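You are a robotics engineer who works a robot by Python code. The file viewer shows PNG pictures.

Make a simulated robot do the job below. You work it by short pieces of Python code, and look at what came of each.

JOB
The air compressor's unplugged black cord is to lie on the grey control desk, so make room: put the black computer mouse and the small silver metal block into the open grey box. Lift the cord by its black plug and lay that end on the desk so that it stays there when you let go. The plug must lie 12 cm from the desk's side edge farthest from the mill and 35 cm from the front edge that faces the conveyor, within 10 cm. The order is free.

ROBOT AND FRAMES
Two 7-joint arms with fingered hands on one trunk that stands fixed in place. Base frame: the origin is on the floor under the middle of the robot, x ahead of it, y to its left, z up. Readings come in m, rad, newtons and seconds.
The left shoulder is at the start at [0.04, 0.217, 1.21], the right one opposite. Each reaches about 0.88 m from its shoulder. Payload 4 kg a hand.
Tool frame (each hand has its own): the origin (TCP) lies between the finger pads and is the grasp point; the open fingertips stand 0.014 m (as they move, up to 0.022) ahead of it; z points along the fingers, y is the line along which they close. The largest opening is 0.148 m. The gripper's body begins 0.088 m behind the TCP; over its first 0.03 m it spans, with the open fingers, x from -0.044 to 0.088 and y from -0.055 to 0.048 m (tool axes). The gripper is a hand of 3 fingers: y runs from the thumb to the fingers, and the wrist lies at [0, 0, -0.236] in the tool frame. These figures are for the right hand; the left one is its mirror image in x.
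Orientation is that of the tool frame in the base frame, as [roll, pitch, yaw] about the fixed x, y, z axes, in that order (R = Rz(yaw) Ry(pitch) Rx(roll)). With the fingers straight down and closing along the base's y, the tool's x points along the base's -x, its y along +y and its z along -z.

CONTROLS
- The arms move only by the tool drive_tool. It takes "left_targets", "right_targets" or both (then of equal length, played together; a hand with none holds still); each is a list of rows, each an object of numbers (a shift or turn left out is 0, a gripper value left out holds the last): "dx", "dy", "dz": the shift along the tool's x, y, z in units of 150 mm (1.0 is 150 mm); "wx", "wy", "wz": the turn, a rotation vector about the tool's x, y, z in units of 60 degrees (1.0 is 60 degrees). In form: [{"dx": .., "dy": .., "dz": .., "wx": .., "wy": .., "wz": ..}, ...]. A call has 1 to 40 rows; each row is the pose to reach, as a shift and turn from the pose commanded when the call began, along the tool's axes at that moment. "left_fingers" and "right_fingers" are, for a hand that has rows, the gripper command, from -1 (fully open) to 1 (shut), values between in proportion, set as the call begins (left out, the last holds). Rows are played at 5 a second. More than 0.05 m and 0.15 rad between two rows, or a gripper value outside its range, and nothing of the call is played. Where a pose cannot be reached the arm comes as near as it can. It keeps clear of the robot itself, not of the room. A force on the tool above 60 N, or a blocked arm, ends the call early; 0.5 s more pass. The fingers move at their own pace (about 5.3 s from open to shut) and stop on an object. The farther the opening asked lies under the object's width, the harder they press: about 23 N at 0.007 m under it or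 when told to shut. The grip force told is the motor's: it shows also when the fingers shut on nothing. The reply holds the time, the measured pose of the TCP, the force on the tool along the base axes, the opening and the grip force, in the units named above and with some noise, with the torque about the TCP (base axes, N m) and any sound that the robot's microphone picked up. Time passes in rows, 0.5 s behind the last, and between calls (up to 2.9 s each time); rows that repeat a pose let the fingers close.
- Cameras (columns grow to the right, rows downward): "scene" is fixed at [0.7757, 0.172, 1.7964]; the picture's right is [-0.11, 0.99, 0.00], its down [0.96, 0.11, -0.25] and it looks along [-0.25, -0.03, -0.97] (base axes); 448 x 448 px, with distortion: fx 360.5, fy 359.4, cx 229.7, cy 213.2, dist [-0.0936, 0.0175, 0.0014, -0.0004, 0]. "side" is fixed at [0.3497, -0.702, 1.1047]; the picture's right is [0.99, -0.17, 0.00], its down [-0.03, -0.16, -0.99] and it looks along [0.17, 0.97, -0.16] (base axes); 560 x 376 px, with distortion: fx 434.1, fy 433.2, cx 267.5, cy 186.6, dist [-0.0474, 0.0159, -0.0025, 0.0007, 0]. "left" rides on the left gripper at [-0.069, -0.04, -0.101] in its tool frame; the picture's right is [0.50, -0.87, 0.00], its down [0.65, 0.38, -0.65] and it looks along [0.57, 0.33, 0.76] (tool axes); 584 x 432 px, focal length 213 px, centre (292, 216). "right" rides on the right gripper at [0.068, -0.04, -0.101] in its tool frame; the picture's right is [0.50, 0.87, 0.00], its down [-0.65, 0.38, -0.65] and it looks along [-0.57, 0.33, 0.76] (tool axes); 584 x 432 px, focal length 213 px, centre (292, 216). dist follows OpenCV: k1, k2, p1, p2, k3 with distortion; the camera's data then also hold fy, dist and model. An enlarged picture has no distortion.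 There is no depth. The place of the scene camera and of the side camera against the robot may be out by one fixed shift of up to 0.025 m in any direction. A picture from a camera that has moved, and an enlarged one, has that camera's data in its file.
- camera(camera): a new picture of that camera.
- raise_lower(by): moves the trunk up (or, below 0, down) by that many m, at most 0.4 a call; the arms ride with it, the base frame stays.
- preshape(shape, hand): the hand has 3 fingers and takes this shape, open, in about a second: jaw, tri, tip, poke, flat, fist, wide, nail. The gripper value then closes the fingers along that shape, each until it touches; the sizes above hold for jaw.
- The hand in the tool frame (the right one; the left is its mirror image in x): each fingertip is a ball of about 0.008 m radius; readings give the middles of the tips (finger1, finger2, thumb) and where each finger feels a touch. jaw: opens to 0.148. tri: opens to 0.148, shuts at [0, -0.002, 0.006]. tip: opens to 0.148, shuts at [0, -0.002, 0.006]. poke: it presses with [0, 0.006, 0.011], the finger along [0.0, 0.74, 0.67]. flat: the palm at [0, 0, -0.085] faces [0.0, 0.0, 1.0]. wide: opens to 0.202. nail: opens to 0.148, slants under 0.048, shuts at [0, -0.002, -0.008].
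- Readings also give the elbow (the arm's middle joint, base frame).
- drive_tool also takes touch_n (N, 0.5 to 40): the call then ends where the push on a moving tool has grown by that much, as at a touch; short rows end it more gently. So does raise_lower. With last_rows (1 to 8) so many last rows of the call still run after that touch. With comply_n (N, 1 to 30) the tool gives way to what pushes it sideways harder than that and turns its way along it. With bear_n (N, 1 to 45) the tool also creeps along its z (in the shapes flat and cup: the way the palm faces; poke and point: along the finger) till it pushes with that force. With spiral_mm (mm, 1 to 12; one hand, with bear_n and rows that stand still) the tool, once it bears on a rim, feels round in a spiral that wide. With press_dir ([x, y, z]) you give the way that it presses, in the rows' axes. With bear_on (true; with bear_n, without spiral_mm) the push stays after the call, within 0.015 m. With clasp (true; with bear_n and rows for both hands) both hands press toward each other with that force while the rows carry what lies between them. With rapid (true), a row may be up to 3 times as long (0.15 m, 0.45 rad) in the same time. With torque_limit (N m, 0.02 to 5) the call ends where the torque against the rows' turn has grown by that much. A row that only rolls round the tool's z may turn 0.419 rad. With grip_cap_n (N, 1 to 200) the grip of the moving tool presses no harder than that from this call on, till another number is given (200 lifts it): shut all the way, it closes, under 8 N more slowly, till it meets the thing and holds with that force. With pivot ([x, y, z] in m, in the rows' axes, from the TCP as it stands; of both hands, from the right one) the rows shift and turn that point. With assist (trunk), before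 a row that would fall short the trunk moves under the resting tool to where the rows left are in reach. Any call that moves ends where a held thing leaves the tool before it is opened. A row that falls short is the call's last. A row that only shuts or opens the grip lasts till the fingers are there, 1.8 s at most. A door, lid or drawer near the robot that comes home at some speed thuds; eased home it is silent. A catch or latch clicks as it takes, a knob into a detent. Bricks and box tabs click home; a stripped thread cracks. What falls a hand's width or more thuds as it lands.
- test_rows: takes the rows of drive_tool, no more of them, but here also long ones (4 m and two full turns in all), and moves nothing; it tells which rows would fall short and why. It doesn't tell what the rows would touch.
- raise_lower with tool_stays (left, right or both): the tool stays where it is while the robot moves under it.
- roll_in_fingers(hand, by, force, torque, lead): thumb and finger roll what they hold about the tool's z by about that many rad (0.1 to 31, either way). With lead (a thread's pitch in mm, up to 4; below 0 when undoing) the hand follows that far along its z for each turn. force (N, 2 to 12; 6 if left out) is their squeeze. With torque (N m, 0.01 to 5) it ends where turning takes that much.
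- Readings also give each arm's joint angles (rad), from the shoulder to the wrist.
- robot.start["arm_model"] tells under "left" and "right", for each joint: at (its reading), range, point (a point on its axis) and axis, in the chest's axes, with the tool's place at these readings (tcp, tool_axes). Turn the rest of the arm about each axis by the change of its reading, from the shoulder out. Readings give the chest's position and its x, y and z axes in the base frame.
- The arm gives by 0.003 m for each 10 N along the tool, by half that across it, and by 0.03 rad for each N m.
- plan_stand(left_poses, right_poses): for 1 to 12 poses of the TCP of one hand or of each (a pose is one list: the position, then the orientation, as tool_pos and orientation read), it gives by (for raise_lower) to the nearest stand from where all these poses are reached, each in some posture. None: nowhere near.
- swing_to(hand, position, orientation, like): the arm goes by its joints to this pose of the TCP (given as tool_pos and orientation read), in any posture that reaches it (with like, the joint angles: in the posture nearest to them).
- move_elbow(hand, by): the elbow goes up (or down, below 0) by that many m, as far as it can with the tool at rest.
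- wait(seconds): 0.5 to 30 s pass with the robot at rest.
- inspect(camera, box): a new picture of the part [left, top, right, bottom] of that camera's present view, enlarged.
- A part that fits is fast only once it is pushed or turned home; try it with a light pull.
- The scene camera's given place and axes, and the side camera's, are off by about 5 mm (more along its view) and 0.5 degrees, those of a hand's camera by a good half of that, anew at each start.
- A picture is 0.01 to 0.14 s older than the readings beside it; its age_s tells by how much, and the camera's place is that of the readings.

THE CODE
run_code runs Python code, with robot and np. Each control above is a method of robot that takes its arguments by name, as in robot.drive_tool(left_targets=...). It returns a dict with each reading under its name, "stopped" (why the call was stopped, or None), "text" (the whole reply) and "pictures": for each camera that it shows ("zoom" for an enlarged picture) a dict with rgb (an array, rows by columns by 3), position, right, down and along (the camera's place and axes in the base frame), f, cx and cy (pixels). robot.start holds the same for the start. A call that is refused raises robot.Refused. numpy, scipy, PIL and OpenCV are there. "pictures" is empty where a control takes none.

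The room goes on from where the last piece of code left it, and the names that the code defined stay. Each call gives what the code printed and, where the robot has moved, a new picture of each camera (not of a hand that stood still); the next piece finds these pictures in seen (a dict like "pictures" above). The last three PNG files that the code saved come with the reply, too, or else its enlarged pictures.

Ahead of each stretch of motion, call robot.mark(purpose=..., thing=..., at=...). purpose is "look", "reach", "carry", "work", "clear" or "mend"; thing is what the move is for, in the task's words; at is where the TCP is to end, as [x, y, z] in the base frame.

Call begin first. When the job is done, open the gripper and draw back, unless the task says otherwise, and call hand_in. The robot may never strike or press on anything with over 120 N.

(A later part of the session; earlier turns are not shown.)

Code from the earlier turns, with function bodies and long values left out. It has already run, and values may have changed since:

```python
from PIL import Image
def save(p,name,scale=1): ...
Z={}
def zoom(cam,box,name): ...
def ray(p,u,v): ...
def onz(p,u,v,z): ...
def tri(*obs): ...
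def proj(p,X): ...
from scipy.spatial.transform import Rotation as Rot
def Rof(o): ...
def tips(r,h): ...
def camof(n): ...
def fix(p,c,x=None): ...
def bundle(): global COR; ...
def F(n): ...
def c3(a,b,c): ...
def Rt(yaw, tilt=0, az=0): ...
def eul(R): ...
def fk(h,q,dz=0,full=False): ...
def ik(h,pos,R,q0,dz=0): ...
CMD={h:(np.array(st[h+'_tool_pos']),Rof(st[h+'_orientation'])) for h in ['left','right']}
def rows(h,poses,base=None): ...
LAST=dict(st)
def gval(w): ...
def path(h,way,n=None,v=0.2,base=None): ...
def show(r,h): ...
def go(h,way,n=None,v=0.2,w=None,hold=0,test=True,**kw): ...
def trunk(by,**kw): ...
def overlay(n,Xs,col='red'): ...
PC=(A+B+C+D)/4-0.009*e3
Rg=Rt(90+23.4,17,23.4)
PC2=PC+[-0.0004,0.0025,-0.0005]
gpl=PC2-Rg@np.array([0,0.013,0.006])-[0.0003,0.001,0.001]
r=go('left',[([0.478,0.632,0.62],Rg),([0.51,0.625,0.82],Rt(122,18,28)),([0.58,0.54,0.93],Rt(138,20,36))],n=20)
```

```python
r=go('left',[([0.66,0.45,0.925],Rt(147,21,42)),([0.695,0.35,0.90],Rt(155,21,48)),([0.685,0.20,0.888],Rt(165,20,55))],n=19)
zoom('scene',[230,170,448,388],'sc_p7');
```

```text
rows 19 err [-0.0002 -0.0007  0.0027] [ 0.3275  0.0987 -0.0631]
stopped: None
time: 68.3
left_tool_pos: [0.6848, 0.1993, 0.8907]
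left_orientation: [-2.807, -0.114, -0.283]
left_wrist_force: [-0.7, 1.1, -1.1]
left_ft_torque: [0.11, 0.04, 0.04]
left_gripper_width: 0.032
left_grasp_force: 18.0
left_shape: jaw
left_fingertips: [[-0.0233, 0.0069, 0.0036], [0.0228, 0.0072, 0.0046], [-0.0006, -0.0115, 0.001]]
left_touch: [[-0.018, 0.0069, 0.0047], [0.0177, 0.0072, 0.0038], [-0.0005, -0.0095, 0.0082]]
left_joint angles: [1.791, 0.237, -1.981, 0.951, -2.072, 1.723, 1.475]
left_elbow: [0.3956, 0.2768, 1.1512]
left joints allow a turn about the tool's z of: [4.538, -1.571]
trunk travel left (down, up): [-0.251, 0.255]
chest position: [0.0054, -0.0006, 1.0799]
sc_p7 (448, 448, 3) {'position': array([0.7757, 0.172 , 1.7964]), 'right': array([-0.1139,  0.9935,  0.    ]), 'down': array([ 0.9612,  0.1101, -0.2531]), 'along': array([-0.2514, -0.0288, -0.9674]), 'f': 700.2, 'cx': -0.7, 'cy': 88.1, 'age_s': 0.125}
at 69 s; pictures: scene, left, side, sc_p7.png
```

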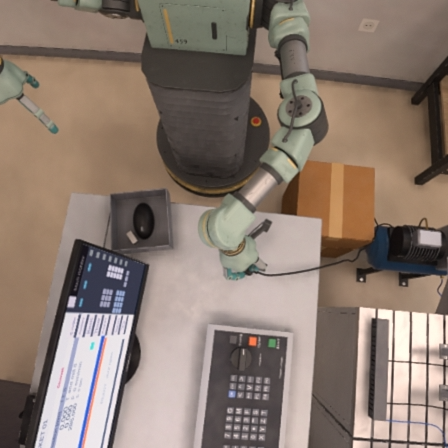

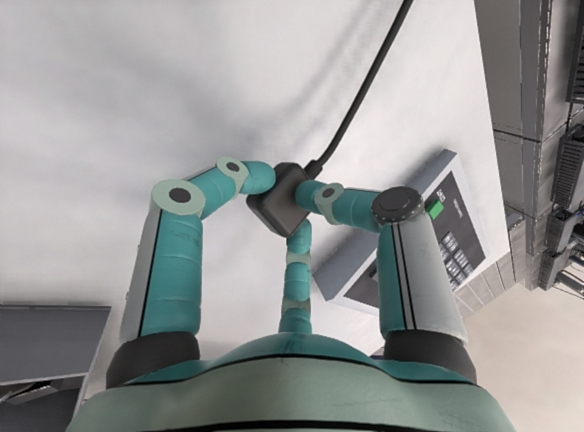

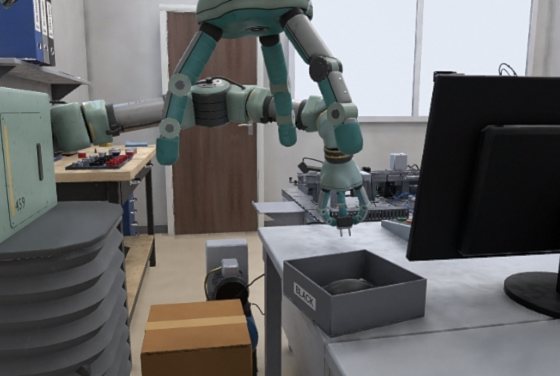

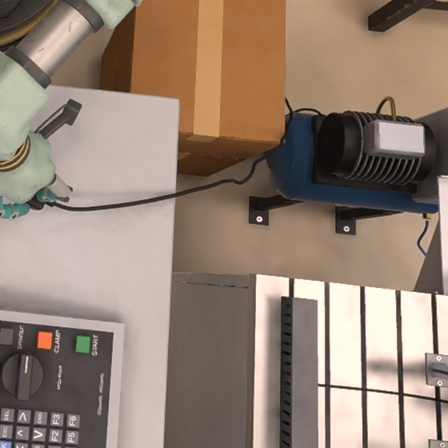

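```python
Re=Rt(170,15,62)
robot.mark(purpose='carry',thing='black plug',at=[0.646,0.054,0.862])
r=go('left',[([0.665,0.115,0.885],Rt(168,17,59)),([0.646,0.051,0.874],Re)],n=10)
r=go('left',[([0.646,0.055,0.857],Re)],n=5,touch_n=2.5)
zoom('side',[270,170,420,270],'sd_p8');zoom('scene',[150,170,410,330],'sc_p8');
```

```text
rows 10 err [0.0002 0.0005 0.0031] [ 0.3413 -0.0604 -0.1109]
stopped: None
time: 71.9
left_tool_pos: [0.6462, 0.0515, 0.8771]
left_orientation: [-2.886, -0.08, -0.187]
left_wrist_force: [0.0, 0.0, -0.6]
left_ft_torque: [0.07, -0.02, -0.01]
left_gripper_width: 0.032
left_grasp_force: 17.8
left_shape: jaw
left_fingertips: [[-0.0225, 0.0083, 0.0045], [0.023, 0.0067, 0.0041], [0.0002, -0.0129, 0.0014]]
left_touch: [[-0.0182, 0.0076, 0.0043], [0.0182, 0.0074, 0.0038], [0.0024, -0.011, 0.0082]]
left_joint angles: [1.752, -0.024, -1.932, 0.843, -2.019, 1.827, 1.653]
left_elbow: [0.4019, 0.1774, 1.1367]
left joints allow a turn about the tool's z of: [4.538, -1.396]
trunk travel left (down, up): [-0.251, 0.255]
chest position: [0.0058, -0.0014, 1.08]
rows 5 err [-0.0002  0.0005  0.0069] [ 0.2291 -0.0393 -0.1201]
stopped: stopped in row 5 (left hand): the force on the tool changed by as much as was asked; the commanded pose now lies on the row's line, as far along as the tool got
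time: 73.6
left_tool_pos: [0.6458, 0.0555, 0.8639]
left_orientation: [-2.888, -0.08, -0.187]
left_wrist_force: [0.7, 0.5, 0.5]
left_ft_torque: [0.06, 0.02, -0.02]
left_gripper_width: 0.0323
left_grasp_force: 18.2
left_shape: jaw
left_fingertips: [[-0.0234, 0.0075, 0.0053], [0.0227, 0.0077, 0.0045], [-0.0006, -0.0136, 0.0022]]
left_touch: [[-0.0181, 0.0082, 0.0033], [0.0186, 0.0085, 0.0045], [0.0004, -0.0113, 0.0082]]
left_joint angles: [1.733, -0.016, -1.932, 0.853, -2.026, 1.806, 1.67]
left_elbow: [0.4044, 0.1797, 1.1306]
left joints allow a turn about the tool's z of: [4.712, -1.396]
trunk travel left (down, up): [-0.25, 0.256]
chest position: [0.0059, -0.0015, 1.08]
stopped in row 5 (left hand): the force on the tool changed by as much as was asked; the commanded pose now lies on the row's line, as far along as the tool got
sd_p8 (375, 560, 3) {'position': array([ 0.3497, -0.702 ,  1.1047]), 'right': array([ 0.9858, -0.1679,  0.    ]), 'down': array([-0.0274, -0.1608, -0.9866]), 'along': array([ 0.1656,  0.9726, -0.1631]), 'f': 1608.5, 'cx': -9.4, 'cy': 62.2, 'age_s': 0.115}
sc_p8 (448, 448, 3) {'position': array([0.7757, 0.172 , 1.7964]), 'right': array([-0.1139,  0.9935,  0.    ]), 'down': array([ 0.9612,  0.1101, -0.2531]), 'along': array([-0.2514, -0.0288, -0.9674]), 'f': 604.6, 'cx': 135.3, 'cy': 159.9, 'age_s': 0.109}
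at 74 s; pictures: scene, left, side, sd_p8.png, sc_p8.png
```

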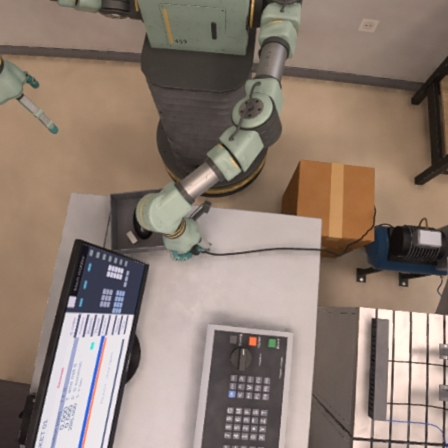

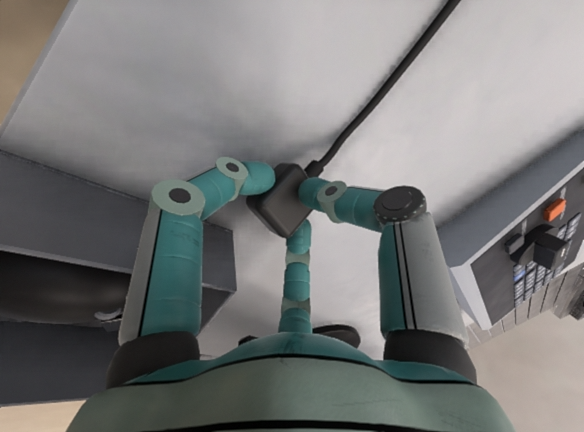

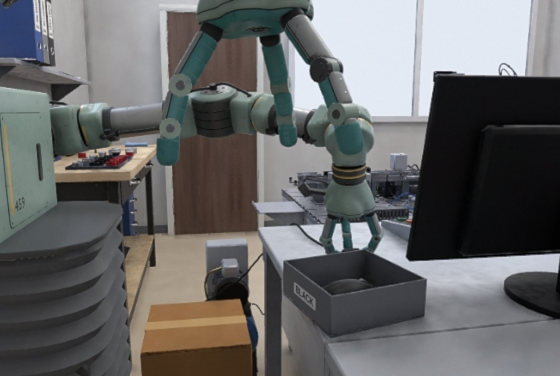

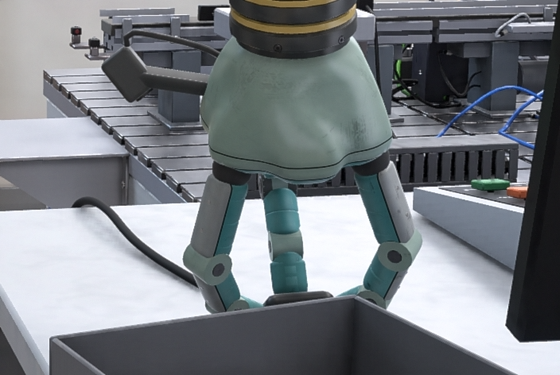

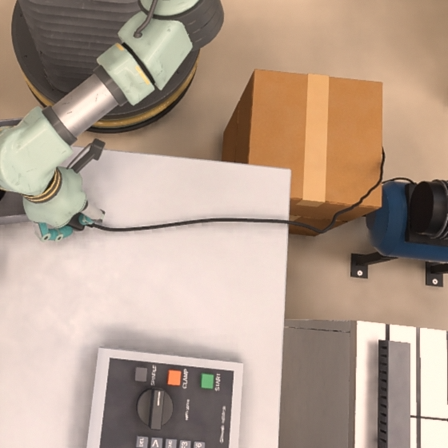

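```python
robot.mark(purpose='clear',thing='black plug',at=[0.52,0.20,1.05])
r=go('left',[CMD['left']],n=1,w=0.07,test=False)
```

```text
rows 1 err [0.0002 0.0005 0.    ] [-0.0212 -0.1126  0.0573]
stopped: None
time: 75.6
left_tool_pos: [0.646, 0.056, 0.8639]
left_orientation: [-2.888, -0.082, -0.186]
left_wrist_force: [-0.4, 1.4, 1.1]
left_mean force: [0.04, 0.06, 0.62]
left_ft_torque: [0.05, -0.01, 0.06]
left_gripper_width: 0.0676
left_grasp_force: 0.0
left_shape: jaw
left_fingertips: [[-0.0372, 0.0213, 0.0055], [0.0369, 0.0212, 0.0063], [-0.0002, -0.0418, 0.0057]]
left_touch: [-, -, [0.0027, -0.0427, 0.0136]]
left_joint angles: [1.731, -0.016, -1.932, 0.852, -2.026, 1.806, 1.67]
left_elbow: [0.3989, 0.1818, 1.1289]
left joints allow a turn about the tool's z of: [4.712, -1.396]
trunk travel left (down, up): [-0.25, 0.256]
chest position: [0.0056, -0.0013, 1.08]
at 76 s; pictures: scene, left, side
```

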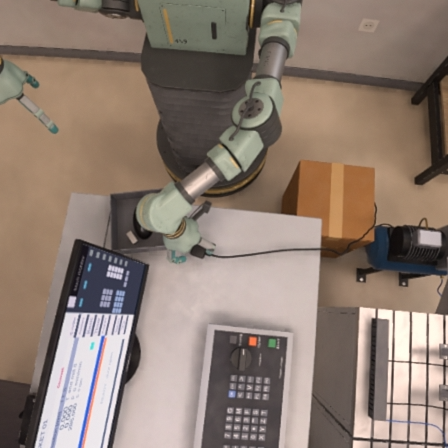

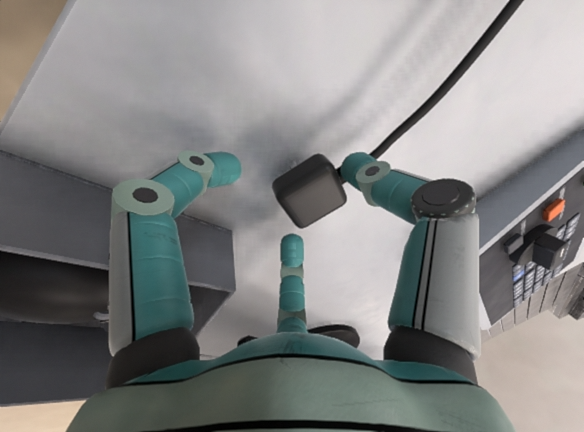

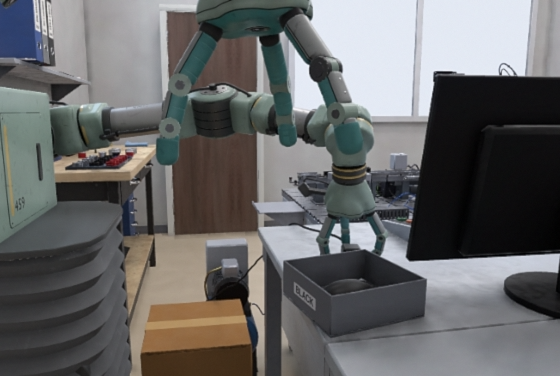

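```python
r=go('left',[([0.638,0.06,0.935],Re)],n=7)
zoom('scene',[150,170,410,330],'sc_p9');zoom('left',[200,60,420,220],'l_p9');
```

```text
rows 7 err [ 0.0006 -0.0001 -0.0006] [ 0.2078 -0.152  -0.1771]
stopped: None
time: 77.5
left_tool_pos: [0.6386, 0.0599, 0.9344]
left_orientation: [-2.888, -0.082, -0.188]
left_wrist_force: [-0.6, 0.3, 0.1]
left_ft_torque: [0.05, -0.01, 0.0]
left_gripper_width: 0.07
left_grasp_force: 0.1
left_shape: jaw
left_fingertips: [[-0.0372, 0.0213, 0.0055], [0.0369, 0.0212, 0.0063], [-0.0003, -0.0427, 0.0054]]
left_joint angles: [1.862, 0.007, -1.932, 0.894, -1.986, 1.909, 1.606]
left_elbow: [0.3939, 0.1903, 1.1759]
left joints allow a turn about the tool's z of: [4.538, -1.745]
trunk travel left (down, up): [-0.25, 0.256]
chest position: [0.0057, -0.0015, 1.08]
sc_p9 (448, 448, 3) {'position': array([0.7757, 0.172 , 1.7964]), 'right': array([-0.1139,  0.9935,  0.    ]), 'down': array([ 0.9612,  0.1101, -0.2531]), 'along': array([-0.2514, -0.0288, -0.9674]), 'f': 604.6, 'cx': 135.3, 'cy': 159.9, 'age_s': 0.099}
l_p9 (432, 584, 3) {'position': array([0.5661, 0.0859, 1.0361]), 'right': array([0.6279, 0.7349, 0.2564]), 'down': array([ 0.5004, -0.6335,  0.5901]), 'along': array([ 0.5961, -0.2423, -0.7655]), 'f': 565.8, 'cx': 244.2, 'cy': 417.7, 'age_s': 0.114}
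at 79 s; pictures: scene, left, side, sc_p9.png, l_p9.png
```

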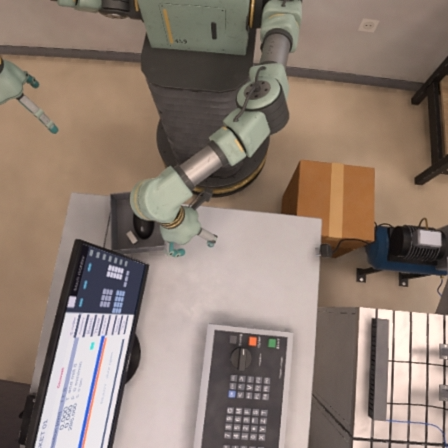

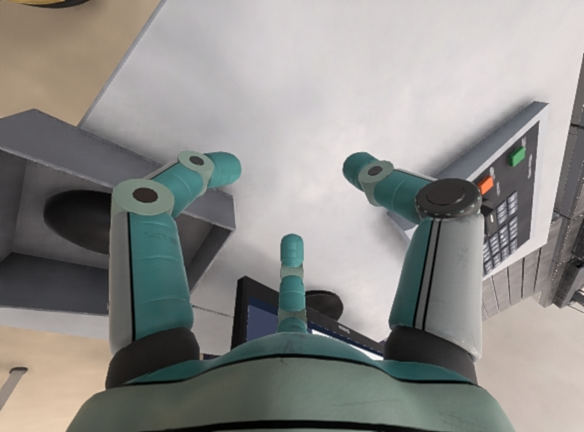

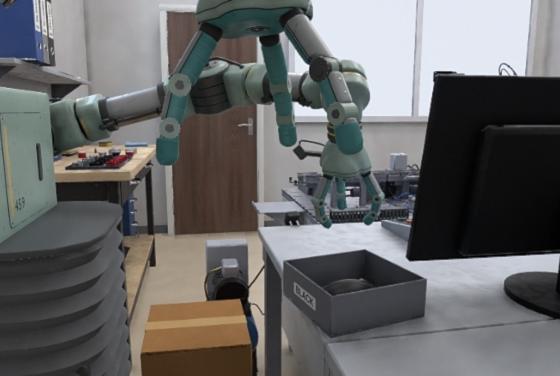

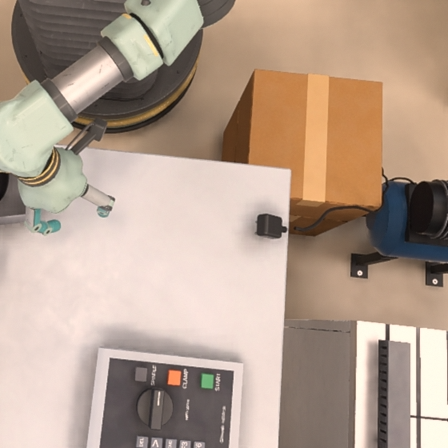

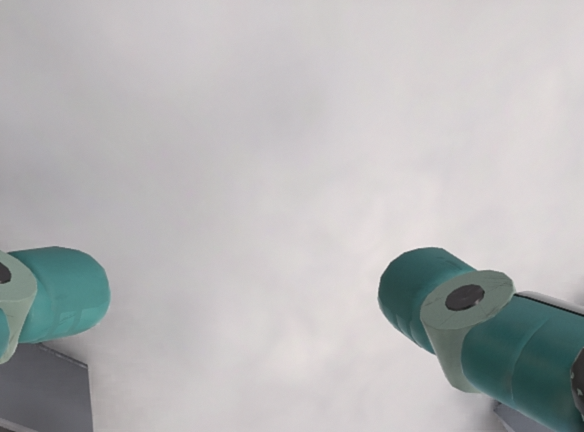

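```python
r=robot.wait(seconds=1.0);LAST.update(r);show(r,'left')
zoom('scene',[290,190,420,320],'sc_f1');zoom('side',[170,230,330,376],'sd_f1');zoom('right',[300,160,480,320],'r_f1');
```

```text
stopped: None
time: 79.8
left_tool_pos: [0.6385, 0.0598, 0.9343]
left_orientation: [-2.888, -0.082, -0.188]
left_wrist_force: [-0.3, -0.5, 0.0]
left_mean force: [0.03, -0.19, 0.01]
left_ft_torque: [0.0, 0.02, -0.02]
left_gripper_width: 0.07
left_grasp_force: 0.1
left_shape: jaw
left_fingertips: [[-0.0372, 0.0213, 0.0055], [0.0369, 0.0212, 0.0063], [-0.0003, -0.0427, 0.0054]]
left_joint angles: [1.862, 0.007, -1.932, 0.894, -1.986, 1.909, 1.606]
left_elbow: [0.3948, 0.1888, 1.1755]
trunk travel left (down, up): [-0.25, 0.256]
chest position: [0.0057, -0.0015, 1.08]
sc_f1 (448, 448, 3) {'position': array([0.7757, 0.172 , 1.7964]), 'right': array([-0.1139,  0.9935,  0.    ]), 'down': array([ 0.9612,  0.1101, -0.2531]), 'along': array([-0.2514, -0.0288, -0.9674]), 'f': 1183.0, 'cx': -198.5, 'cy': 81.9, 'age_s': 0.102}
sd_f1 (375, 560, 3) {'position': array([ 0.3497, -0.702 ,  1.1047]), 'right': array([ 0.9858, -0.1679,  0.    ]), 'down': array([-0.0274, -0.1608, -0.9866]), 'along': array([ 0.1656,  0.9726, -0.1631]), 'f': 1093.4, 'cx': 324.8, 'cy': -109.8, 'age_s': 0.108}
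r_f1 (432, 584, 3) {'position': array([ 0.3758, -0.4117,  1.2014]), 'right': array([-0.9028,  0.4221, -0.0823]), 'down': array([0.2678, 0.7015, 0.6605]), 'along': array([ 0.3365,  0.5742, -0.7463]), 'f': 575.5, 'cx': 27.4, 'cy': 151.2, 'age_s': 0.129}
at 80 s; pictures: scene, side, sc_f1.png, sd_f1.png, r_f1.png
```

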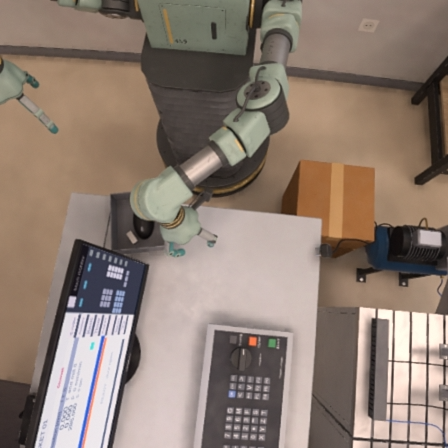

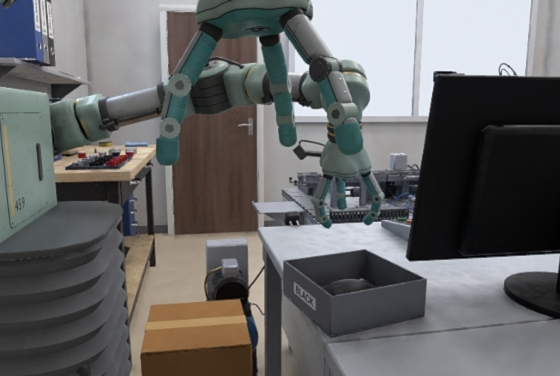

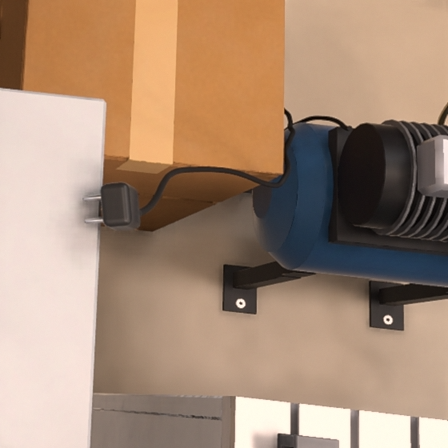

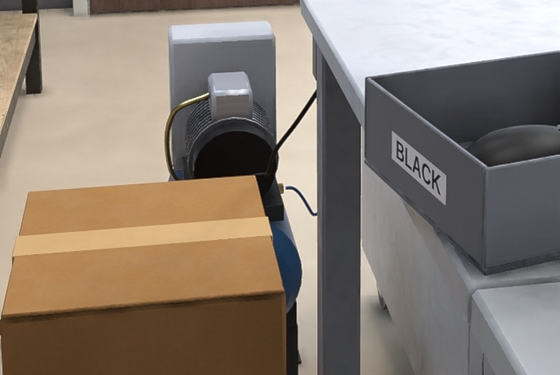

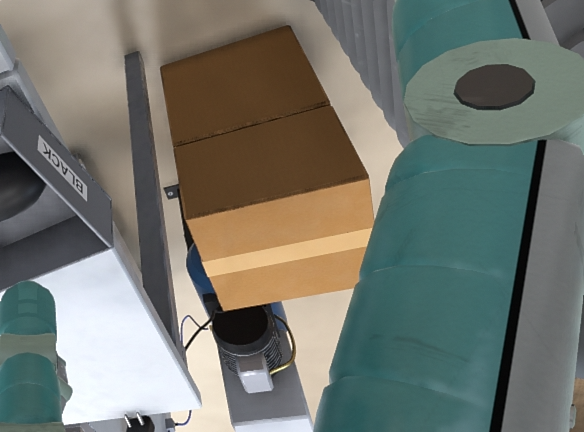

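```python
zoom('scene',[295,213,370,288],'sc_h');zoom('right',[305,280,403,352],'r_h');zoom('side',[240,195,333,257],'sd_h2')
for n in ['sc_h','r_h','sd_h2']:
    c=proj(F(n),[0.613,0.41,0.825]);print(n,c)
    im=Image.fromarray(np.asarray(Z[n]['rgb']).astype(np.uint8))
    x0,y0=int(c[0])-100,int(c[1])-100
    print('crop',x0,y0)
    im.crop((x0,y0,x0+220,y0+200)).resize((880,800),Image.BICUBIC).point(lambda v:int(255*(v/255)**0.6)).save(n+'c.png')
```

```text
sc_h (448, 448, 3) {'position': array([0.7757, 0.172 , 1.7964]), 'right': array([-0.1139,  0.9935,  0.    ]), 'down': array([ 0.9612,  0.1101, -0.2531]), 'along': array([-0.2514, -0.0288, -0.9674]), 'f': 2085.8, 'cx': -379.0, 'cy': 3.8, 'age_s': 0.102}
r_h (432, 584, 3) {'position': array([ 0.3758, -0.4117,  1.2014]), 'right': array([-0.9028,  0.4221, -0.0823]), 'down': array([0.2678, 0.7015, 0.6605]), 'along': array([ 0.3365,  0.5742, -0.7463]), 'f': 1270.2, 'cx': -77.5, 'cy': -379.9, 'age_s': 0.129}
sd_h2 (375, 560, 3) {'position': array([ 0.3497, -0.702 ,  1.1047]), 'right': array([ 0.9858, -0.1679,  0.    ]), 'down': array([-0.0274, -0.1608, -0.9866]), 'along': array([ 0.1656,  0.9726, -0.1631]), 'f': 2606.9, 'cx': 165.7, 'cy': -50.4, 'age_s': 0.108}
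sc_h [172.9263 225.7555]
crop 72 125
r_h [167.5379 213.8841]
crop 67 113
sd_h2 [309.0338 177.8171]
crop 209 77
at 80 s; pictures: sc_hc.png, r_hc.png, sd_h2c.png
```

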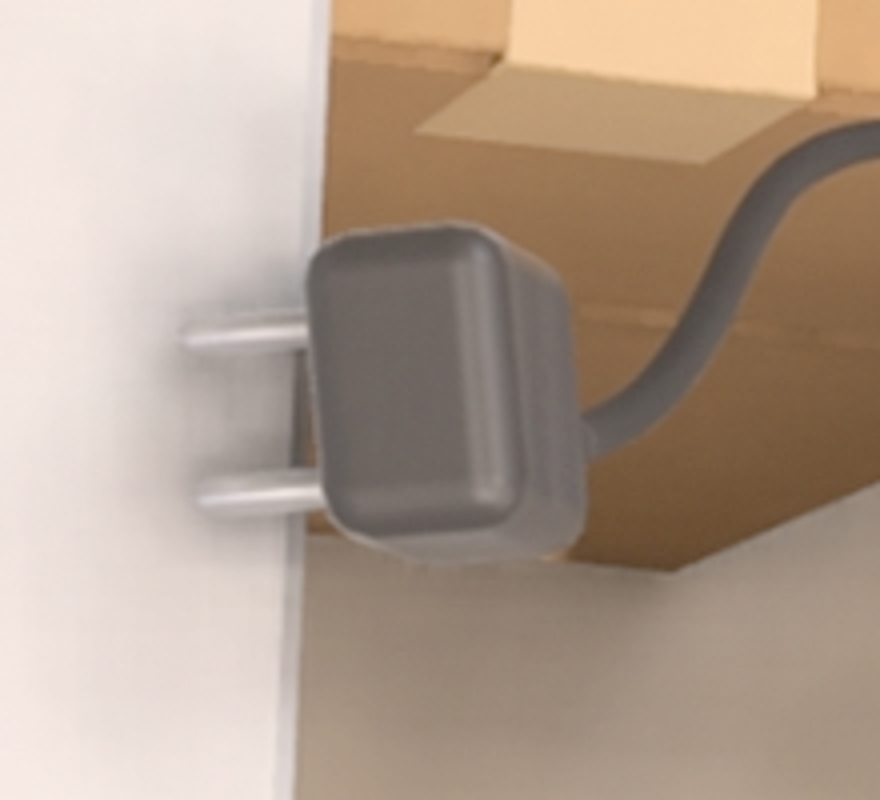

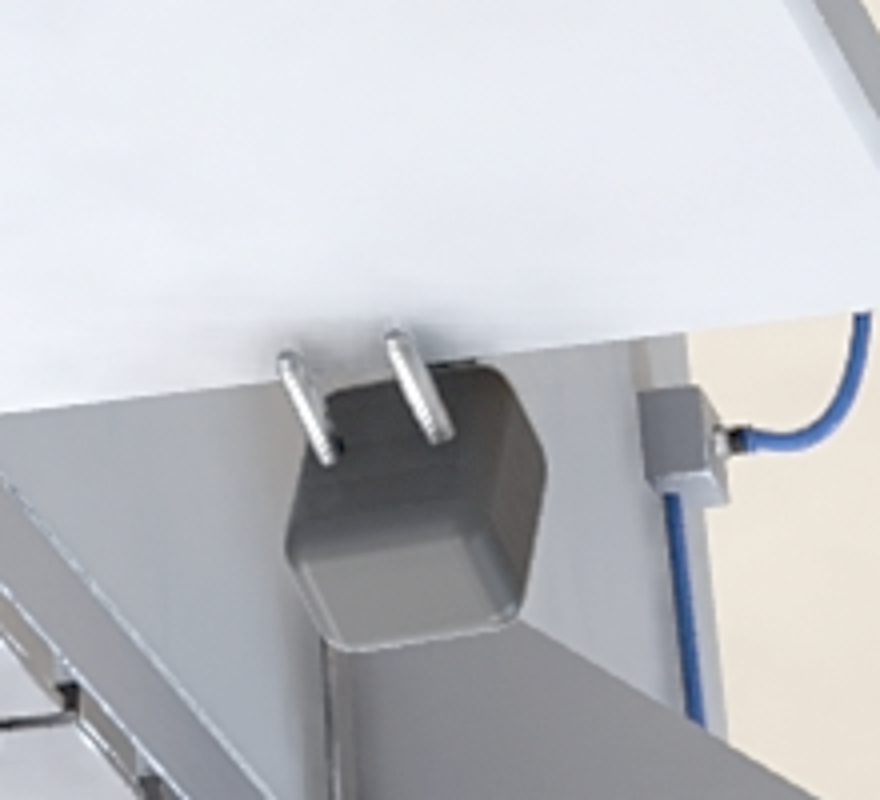

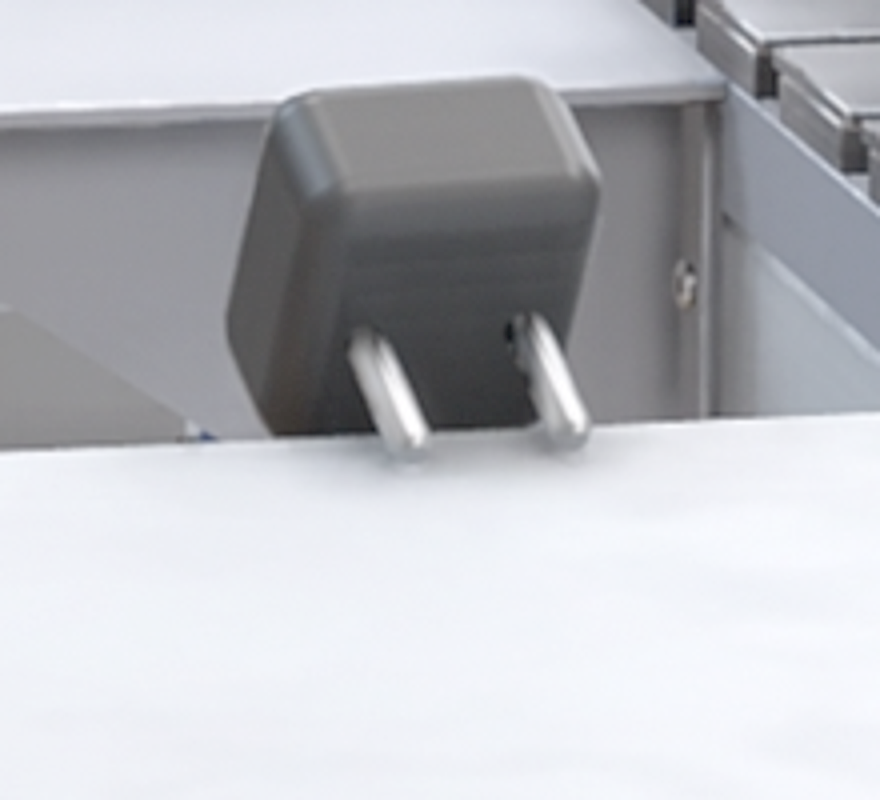

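```python
def h3(a,b,c):
    o=[]
    for n,q,off in [('sc_h',a,(72,125)),('r_h',b,(67,113)),('sd_h2',c,(209,77))]:
        if q: o.append((F(n),off[0]+q[0]/4,off[1]+q[1]/4))
    return tri(*o)
H={'pinA':h3((190,337),(393,338),(412,442)),'pinB':h3((205,497),(287,360),(572,430)),
'baseA':h3(None,(440,437),(365,340)),'baseB':h3(None,(328,458),(527,325)),
'bkA_low':h3((322,258),(478,532),(335,190)),'bkB_low':h3((345,515),(295,555),(585,180)),
'bkA_top':h3((485,245),(512,618),(292,103)),'bkB_top':h3((505,508),(335,645),(530,85))}
for k in H: print(k,H[k])
print('fixed only',h3((190,337),None,(412,442)),h3((205,497),None,(572,430)),h3((485,245),None,(292,103)),h3((505,508),None,(530,85)))
H={k:v[0] for k,v in H.items()}
E2=(H['bkA_low']+H['bkA_top']-H['bkB_low']-H['bkB_top'])+(H['pinA']-H['pinB']);E2/=np.linalg.norm(E2)
E3=(H['bkA_top']+H['bkB_top']-H['bkA_low']-H['bkB_low']);E3-=E2*(E3@E2);E3/=np.linalg.norm(E3);E1=np.cross(E2,E3)
BK=sum(H[k] for k in H if k.startswith('bk'))/4
print(E1,E2,E3,BK,BK+0.018*E1)
print('edge',onz(F('sc_h'),72+330/4,125+20/4,.824),onz(F('sc_h'),72+297/4,125+780/4,.824))
# cord: scene polyline against side points
poly=np.array([(140,210),(153,203),(163,183),(177,170),(210,169),(240,173),(265,184),(280,183),(286,165),(288,140),(291,125),(286,110)],float)
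pp=np.concatenate([np.linspace(a,b,10) for a,b in zip(poly[:-1],poly[1:])])
for n,uv in [('sd_f1',(315,93)),('sd_f1',(298,120)),('sd_f1',(279,145)),('sd_f1',(270,165)),('sd_f1',(267,178)),('r_f1',(186,350)),('r_f1',(197,332)),('r_f1',(213,315))]:
    res=[tri((F('sc_f1'),*q),(F(n),*uv)) for q in pp];i=np.argmin([a[1][0] for a in res]);print(n,uv,pp[i],res[i])
```

```text
pinA (array([0.6077, 0.3842, 0.8268]), [0.0006, 0.0014, 0.0009])
pinB (array([0.6264, 0.387 , 0.8268]), [0.0007, 0.0014, 0.0008])
baseA (array([0.6067, 0.4053, 0.8335]), [0.0011, 0.0011])
baseB (array([0.626 , 0.4072, 0.8339]), [0.0008, 0.0008])
bkA_low (array([0.6004, 0.3936, 0.8535]), [0.0018, 0.003, 0.0013])
bkB_low (array([0.6304, 0.3977, 0.8525]), [0.0013, 0.0017, 0.0007])
bkA_top (array([0.5992, 0.4102, 0.86  ]), [0.0006, 0.0017, 0.0011])
bkB_top (array([0.6287, 0.414 , 0.8599]), [0.0012, 0.001, 0.0003])
fixed only (array([0.6083, 0.3839, 0.8275]), [0.0, 0.0]) (array([0.6271, 0.3867, 0.8273]), [0.0001, 0.0001]) (array([0.6   , 0.4098, 0.8602]), [0.0002, 0.0002]) (array([0.6292, 0.4138, 0.86  ]), [0.0008, 0.0008])
[-0.0654  0.3835 -0.9212] [-0.9907 -0.1356  0.0139] [-0.1195  0.9136  0.3887] [0.6147 0.4039 0.8565] [0.6135 0.4108 0.8399]
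edge [0.5674 0.3994 0.824 ] [0.6589 0.3998 0.824 ]
sd_f1 (315, 93) [169.2222 177.2222] (array([0.5512, 0.4978, 0.6771]), [0.0003, 0.0003])
sd_f1 (298, 120) [180.6667 169.8889] (array([0.5342, 0.5207, 0.6364]), [0.0001, 0.0001])
sd_f1 (279, 145) [223.3333 170.7778] (array([0.5187, 0.5819, 0.5811]), [0.0001, 0.0001])
sd_f1 (270, 165) [245.5556 175.4444] (array([0.5118, 0.6204, 0.5385]), [0.0, 0.0])
sd_f1 (267, 178) [233.3333 172.1111] (array([0.5067, 0.6118, 0.525 ]), [0.0, 0.0])
r_f1 (186, 350) [170.7778 175.7778] (array([0.5491, 0.4999, 0.6752]), [0.0005, 0.0005])
r_f1 (197, 332) [188.     169.6667] (array([0.5311, 0.5312, 0.6263]), [0.0001, 0.0001])
r_f1 (213, 315) [268.3333 183.7778] (array([0.5143, 0.6521, 0.5203]), [0.0001, 0.0001])
at 80 s; pictures: none, as the robot has not moved
```

```python
PH=np.array([0.6140,0.4108,0.8400])
Rh=Rt(187.5,33,-82.5)
cands=[Rh@Rot.from_euler('y',s,degrees=True).as_matrix() for s in (8,-8)]
Rh=max(cands,key=lambda R:R[0,2]);print(Rh)
gh=PH-Rh@np.array([0,0.013,0.006]);preh=gh-Rh[:,2]*0.06
print(gh,preh,np.linalg.norm(gh-0.236*Rh[:,2]-[0.04,0.216,1.08]),np.linalg.norm(preh-0.236*Rh[:,2]-[0.04,0.216,1.08]))
print(gh+np.array(LAST['left_fingertips'])@Rh.T)
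preh=gh+np.array([-0.010,0.016,0.055])
from scipy.spatial.transform import Slerp
def mixR(Ra,Rb,t): return Slerp([0,1],Rot.from_matrix([Ra,Rb]))(t).as_matrix()
way=[([0.61,0.25,0.95],mixR(Re,Rh,0.55)),([0.598,0.41,0.935],mixR(Re,Rh,0.95)),(preh,Rh)]
ps=path('left',way,n=16)+[(gh,Rh)]
print(robot.test_rows(left_targets=rows('left',ps))['text'])
q=np.array(LAST['left_joint angles'])
for p,R in ps[::2]:
    q,e_,_=ik('left',p,R,q,-0.129);print(p,q.round(2),round(e_,4),fk('left',q,-0.129,True)[2][3],(p+np.array(LAST['left_fingertips'])@R.T)[:,2])
for p,R in [([0.36,0.55,1.05],Rt(185,10,60)),([0.40,0.30,1.2],Rt(185,15,70)),([0.42,0.08,1.27],Rt(190,15,70)),([0.53,0.09,1.0],Rt(205,10,60)),([0.675,0.075,0.865],Rt(232,10,-5))]:
    q,e_,_=ik('left',np.array(p),R,q,-0.129);print(p,q.round(2),round(e_,4),fk('left',q,-0.129,True)[2][3])
```

```text
[[ 0.9719  0.1095  0.2084]
 [ 0.2044 -0.8315 -0.5166]
 [ 0.1167  0.5446 -0.8305]]
[0.6113 0.4247 0.8379] [0.5988 0.4557 0.8877] 0.6197352594681388 0.6249119831803219
[[0.5786 0.3966 0.8406]
 [0.6508 0.4114 0.8485]
 [0.6075 0.4574 0.8101]]
every row is in reach
left fingertips at the last pose, as now bent (base frame): [[0.578, 0.396, 0.839], [0.65, 0.411, 0.848], [0.607, 0.457, 0.808]]
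[0.6371 0.0651 0.9359] [ 1.86  0.02 -1.93  0.88 -1.98  1.9   1.59] 0.0 [0.3943 0.1933 1.1725] [0.9225 0.9279 0.9406]
[0.6298 0.1058 0.9418] [ 1.87  0.2  -1.86  1.07 -1.96  1.85  1.69] 0.0 [0.3907 0.2611 1.1777] [0.9296 0.9366 0.9422]
[0.6201 0.1676 0.9475] [ 1.86  0.44 -1.78  1.24 -1.93  1.78  1.73] 0.0 [0.371  0.3455 1.1707] [0.9376 0.9462 0.9415]
[0.6121 0.2297 0.9499] [ 1.83  0.64 -1.71  1.3  -1.86  1.72  1.69] 0.0 [0.3414 0.4109 1.1552] [0.9427 0.9522 0.9378]
[0.6059 0.2922 0.9491] [ 1.79  0.8  -1.66  1.27 -1.77  1.69  1.57] 0.0 [0.3099 0.4575 1.1374] [0.9449 0.9545 0.9315]
[0.6006 0.3545 0.9445] [ 1.74  0.91 -1.62  1.16 -1.67  1.69  1.4 ] 0.0 [0.284  0.4867 1.1204] [0.9435 0.9527 0.9218]
[0.5981 0.4156 0.9322] [ 1.68  0.95 -1.6   0.94 -1.58  1.75  1.16] 0.0 [0.2747 0.4965 1.1059] [0.934  0.9423 0.9055]
[0.6009 0.4384 0.8976] [ 1.6   0.94 -1.59  0.8  -1.53  1.75  1.04] 0.0 [0.2808 0.4924 1.0874] [0.9002 0.9082 0.8699]
[0.6113 0.4247 0.8379] [ 1.47  0.89 -1.55  0.77 -1.48  1.63  1.04] 0.0 [0.2913 0.4819 1.0563] [0.8406 0.8485 0.8101]
[0.36, 0.55, 1.05] [ 2.6   1.39 -2.09  1.73 -2.63  2.67  0.8 ] 0.0 [0.0998 0.5707 1.15  ]
[0.4, 0.3, 1.2] [ 2.52  0.73 -1.81  1.64 -2.37  2.86  1.22] 0.0 [0.2152 0.438  1.3134]
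[0.42, 0.08, 1.27] [ 2.56  0.11 -1.85  1.09 -2.16  2.86  1.36] 0.0 [0.2477 0.2271 1.382 ]
[0.53, 0.09, 1.0] [ 1.78  0.3  -1.4   1.48 -2.51  2.5   2.2 ] 0.0 [0.3893 0.2959 1.1587]
[0.675, 0.075, 0.865] [ 1.46  0.12 -1.2   0.87 -2.64  1.99  2.51] 0.0 [0.4054 0.2324 1.0516]
at 80 s; pictures: scene, side
```

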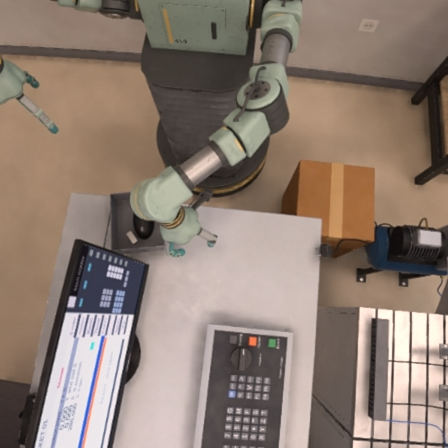

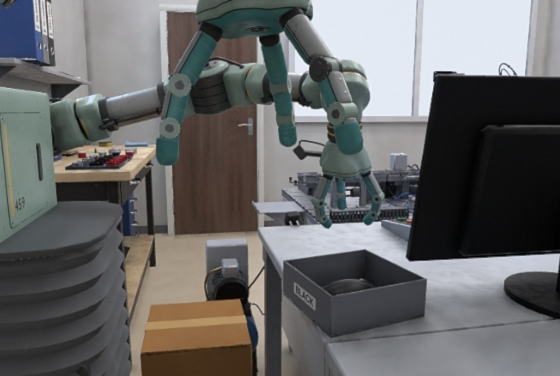

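```python
robot.mark(purpose='mend',thing='black plug',at=gh.tolist())
r=go('left',way,n=16)
zoom('left',[215,105,365,225],'l_h');overlay('l_h',list(H.values()))
```

```text
rows 16 err [-0.0015 -0.0022  0.0003] [-0.0524 -0.0704  0.1472]
stopped: None
time: 84.2
left_tool_pos: [0.5998, 0.4385, 0.8932]
left_orientation: [2.56, -0.118, 0.21]
left_wrist_force: [0.6, -0.3, 0.2]
left_ft_torque: [0.02, -0.01, 0.0]
left_gripper_width: 0.07
left_grasp_force: 0.1
left_shape: jaw
left_fingertips: [[-0.0372, 0.0213, 0.0055], [0.0369, 0.0212, 0.0063], [-0.0003, -0.0427, 0.0054]]
left_joint angles: [1.595, 0.96, -1.573, 0.846, -1.529, 1.724, 1.072]
left_elbow: [0.2753, 0.4976, 1.0854]
left joints allow a turn about the tool's z of: [4.014, -1.92]
trunk travel left (down, up): [-0.25, 0.256]
chest position: [0.0038, 0.0003, 1.0795]
l_h (432, 584, 3) {'position': array([0.5083, 0.5091, 0.9481]), 'right': array([ 0.3868,  0.8245, -0.413 ]), 'down': array([0.5418, 0.1591, 0.8253]), 'along': array([ 0.7461, -0.543 , -0.3852]), 'f': 767.4, 'cx': 299.2, 'cy': 399.6, 'age_s': 0.125}
l_h [0.6077 0.3842 0.8268] 244.7 137.9
l_h [0.6264 0.387  0.8268] 284.2 194.3
l_h [0.6067 0.4053 0.8335] 302.7 152.3
l_h [0.626  0.4072 0.8339] 338.6 215.1
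l_h [0.6004 0.3936 0.8535] 210.2 194.4
l_h [0.6304 0.3977 0.8525] 282.3 282.2
l_h [0.5992 0.4102 0.86  ] 255.0 214.2
l_h [0.6287 0.414  0.8599] 323.5 307.4
at 84 s; pictures: scene, left, side, l_h.png
```

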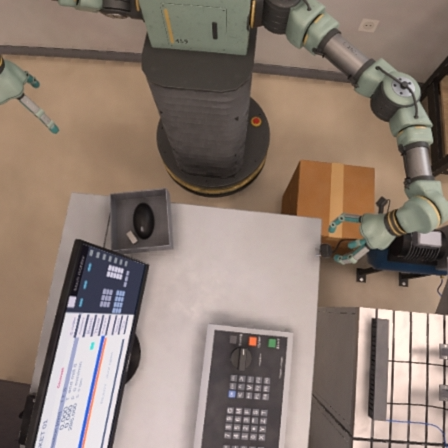

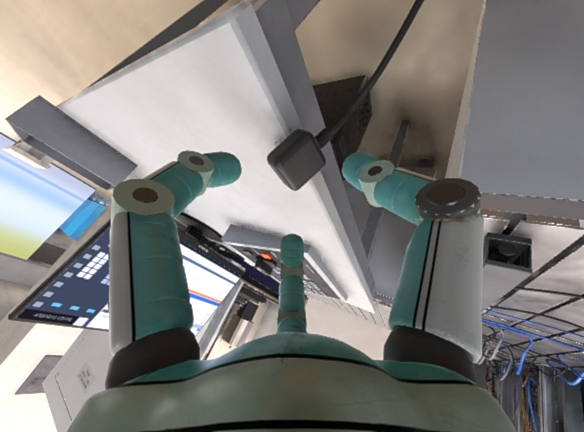

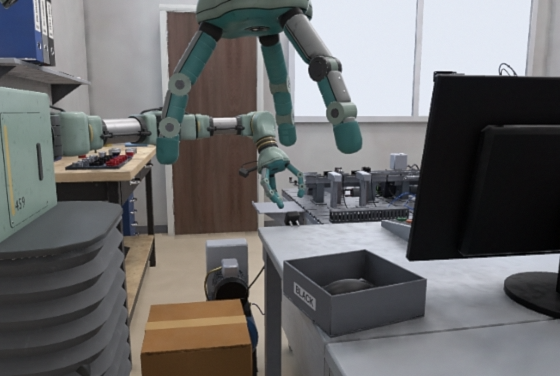

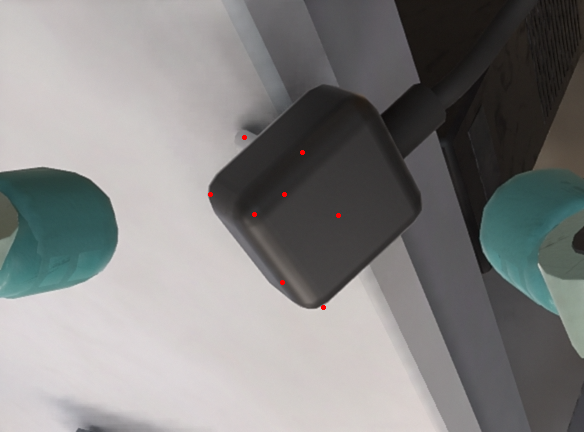

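```python
gh2=gh+[0.001,0.0008,-0.0015]
r=go('left',[(gh2,Rh)],n=7)
t=tips(r,'left');print(t, np.array(r['left_tool_pos'])+Rh@[0,0.013,0.006]-PH)
if np.linalg.norm(np.array(r['left_tool_pos'])-gh)<0.004:
    r=go('left',[CMD['left']],n=1,hold=3,w=0.024,grip_cap_n=18,test=False)
zoom('left',[200,110,380,280],'l_h2');zoom('side',[235,160,375,254],'sd_h3');
```

```text
rows 7 err [-0.0002  0.0002 -0.0005] [-0.0324  0.1095  0.2112]
stopped: None
time: 86.0
left_tool_pos: [0.6121, 0.4257, 0.8359]
left_orientation: [2.561, -0.115, 0.211]
left_wrist_force: [-0.8, 0.0, 0.1]
left_ft_torque: [0.04, 0.02, -0.02]
left_gripper_width: 0.07
left_grasp_force: 0.0
left_shape: jaw
left_fingertips: [[-0.0372, 0.0213, 0.0055], [0.0369, 0.0212, 0.0063], [-0.0003, -0.0427, 0.0054]]
left_joint angles: [1.47, 0.913, -1.538, 0.808, -1.482, 1.611, 1.072]
left_elbow: [0.285, 0.4875, 1.0576]
left joints allow a turn about the tool's z of: [4.014, -1.92]
trunk travel left (down, up): [-0.25, 0.256]
chest position: [0.0039, 0.0002, 1.0795]
[[0.5795 0.3974 0.8387]
 [0.6517 0.4125 0.8465]
 [0.6081 0.4583 0.8081]] [ 0.0008  0.001  -0.002 ]
rows 4 err [-0.0001  0.0002 -0.0004] [ 0.0032 -0.0586  0.2112]
stopped: None
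time: 87.7
left_tool_pos: [0.6122, 0.4257, 0.836]
left_orientation: [2.561, -0.118, 0.211]
left_wrist_force: [0.3, 0.5, 0.3]
left_mean force: [0.23, -0.1, -0.04]
left_ft_torque: [0.03, 0.01, 0.0]
left_gripper_width: 0.0382
left_grasp_force: 18.1
left_shape: jaw
left_fingertips: [[-0.0237, 0.0095, 0.0045], [0.0218, 0.0091, 0.0039], [-0.0001, -0.0198, 0.0032]]
left_touch: [[-0.0186, 0.0098, 0.0051], [0.0168, 0.0089, 0.0042], [-0.0009, -0.0158, 0.004]]
left_joint angles: [1.47, 0.913, -1.538, 0.808, -1.482, 1.611, 1.072]
left_elbow: [0.2821, 0.4865, 1.0574]
left joints allow a turn about the tool's z of: [4.014, -1.92]
trunk travel left (down, up): [-0.25, 0.256]
chest position: [0.0039, 0.0003, 1.0795]
l_h2 (432, 584, 3) {'position': array([0.5189, 0.4951, 0.8911]), 'right': array([ 0.387 ,  0.8229, -0.416 ]), 'down': array([0.543 , 0.1613, 0.8241]), 'along': array([ 0.7452, -0.5448, -0.3844]), 'f': 541.7, 'cx': 297.1, 'cy': 269.4, 'age_s': 0.121}
sd_h3 (375, 560, 3) {'position': array([ 0.3497, -0.702 ,  1.1047]), 'right': array([ 0.9858, -0.1679,  0.    ]), 'down': array([-0.0274, -0.1608, -0.9866]), 'along': array([ 0.1656,  0.9726, -0.1631]), 'f': 1723.9, 'cx': 130.4, 'cy': 105.8, 'age_s': 0.12}
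at 88 s; pictures: scene, left, side, l_h2.png, sd_h3.png
```

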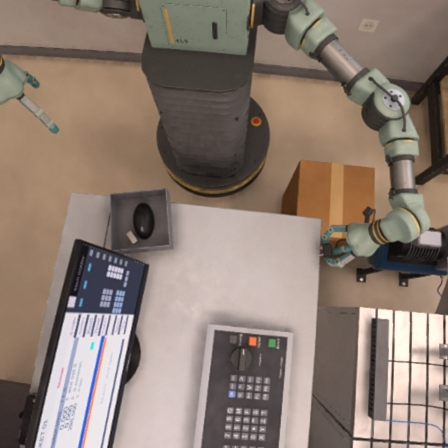

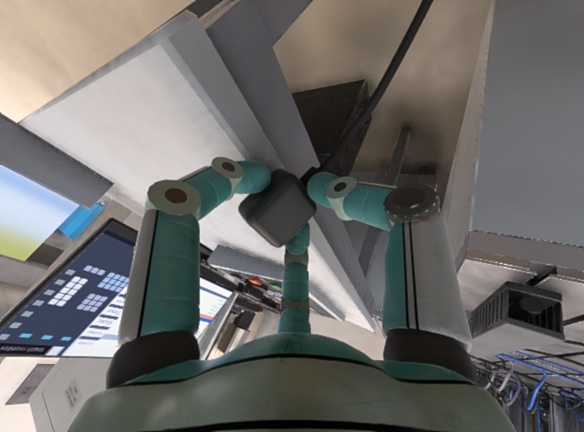

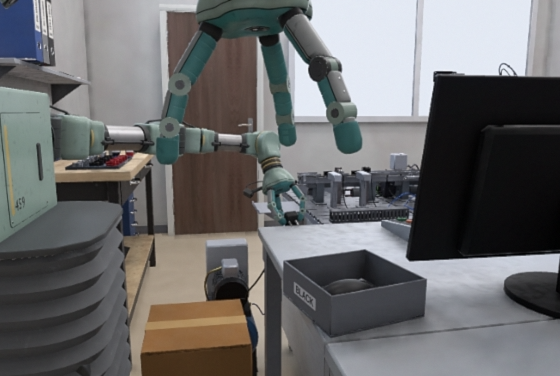

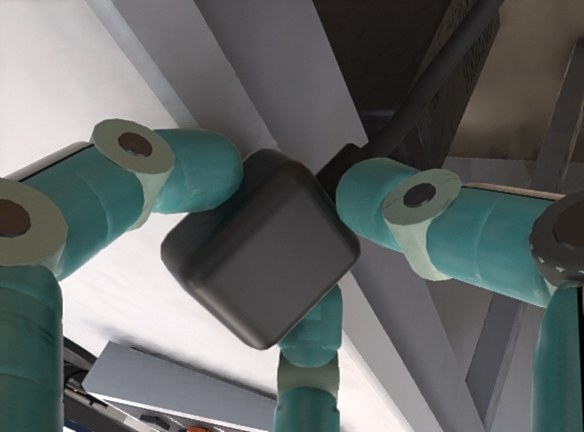

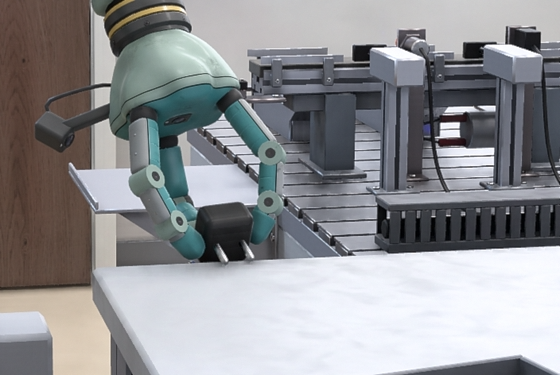

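```python
R1=Rt(190,28,80)
way=[([0.598,0.445,0.89],mixR(Rh,R1,0.1)),([0.48,0.54,1.03],mixR(Rh,R1,0.55)),([0.34,0.60,1.13],R1)]
q=np.array(LAST['left_joint angles'])
for p,R in path('left',way,n=18)[1::4]:
    q,e_,_=ik('left',p,R,q,-0.129);print(p,q.round(2),round(e_,4),fk('left',q,-0.129,True)[2][3])
robot.mark(purpose='mend',thing='black plug',at=[0.34,0.60,1.13])
r=go('left',way,n=18)
zoom('left',[0,0,400,296],'l_c4');zoom('side',[120,100,420,376],'sd_c4');
```

```text
[0.6085 0.4315 0.8551] [ 1.52  0.91 -1.57  0.8  -1.52  1.65  1.07] 0.0 [0.2875 0.4862 1.0676]
[0.563  0.4794 0.9475] [ 1.82  1.04 -1.69  1.05 -1.81  1.84  1.18] 0.0 [0.2445 0.5165 1.1282]
[0.4881 0.5351 1.0226] [ 2.17  1.16 -1.88  1.3  -2.16  2.13  1.13] 0.0 [0.1865 0.5401 1.1686]
[0.4009 0.5783 1.0922] [ 2.67  1.23 -2.24  1.55 -2.54  2.47  0.94] 0.0 [0.1234 0.5516 1.2015]
[0.34 0.6  1.13] [ 2.97  1.23 -2.46  1.69 -2.86  2.75  0.68] 0.0078 [0.088  0.5532 1.2151]
NOT RUN left hand would fall short: row 17, 18 (row 17: joint 1, 5 at its end (1 is at the shoulder); short by 0.008 m and 0.017 rad; another posture of the arm reaches the last pose; with assist the robot looks for a place from which the rows are in reach)
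left fingertips at the last pose, as now bent (base frame): [[0.317, 0.59, 1.115], [0.362, 0.596, 1.124], [0.335, 0.618, 1.134]]
Traceback (most recent call last):
  File "code43", line 8, in <module>
    r=go('left',way,n=18)
  File "code13", line 25, in go
    if 'every row is in reach' not in t: print('NOT RUN',t);raise RuntimeError('reach')
                                                            ^^^^^^^^^^^^^^^^^^^^^^^^^^^
RuntimeError: reach
at 88 s; pictures: scene, side
```

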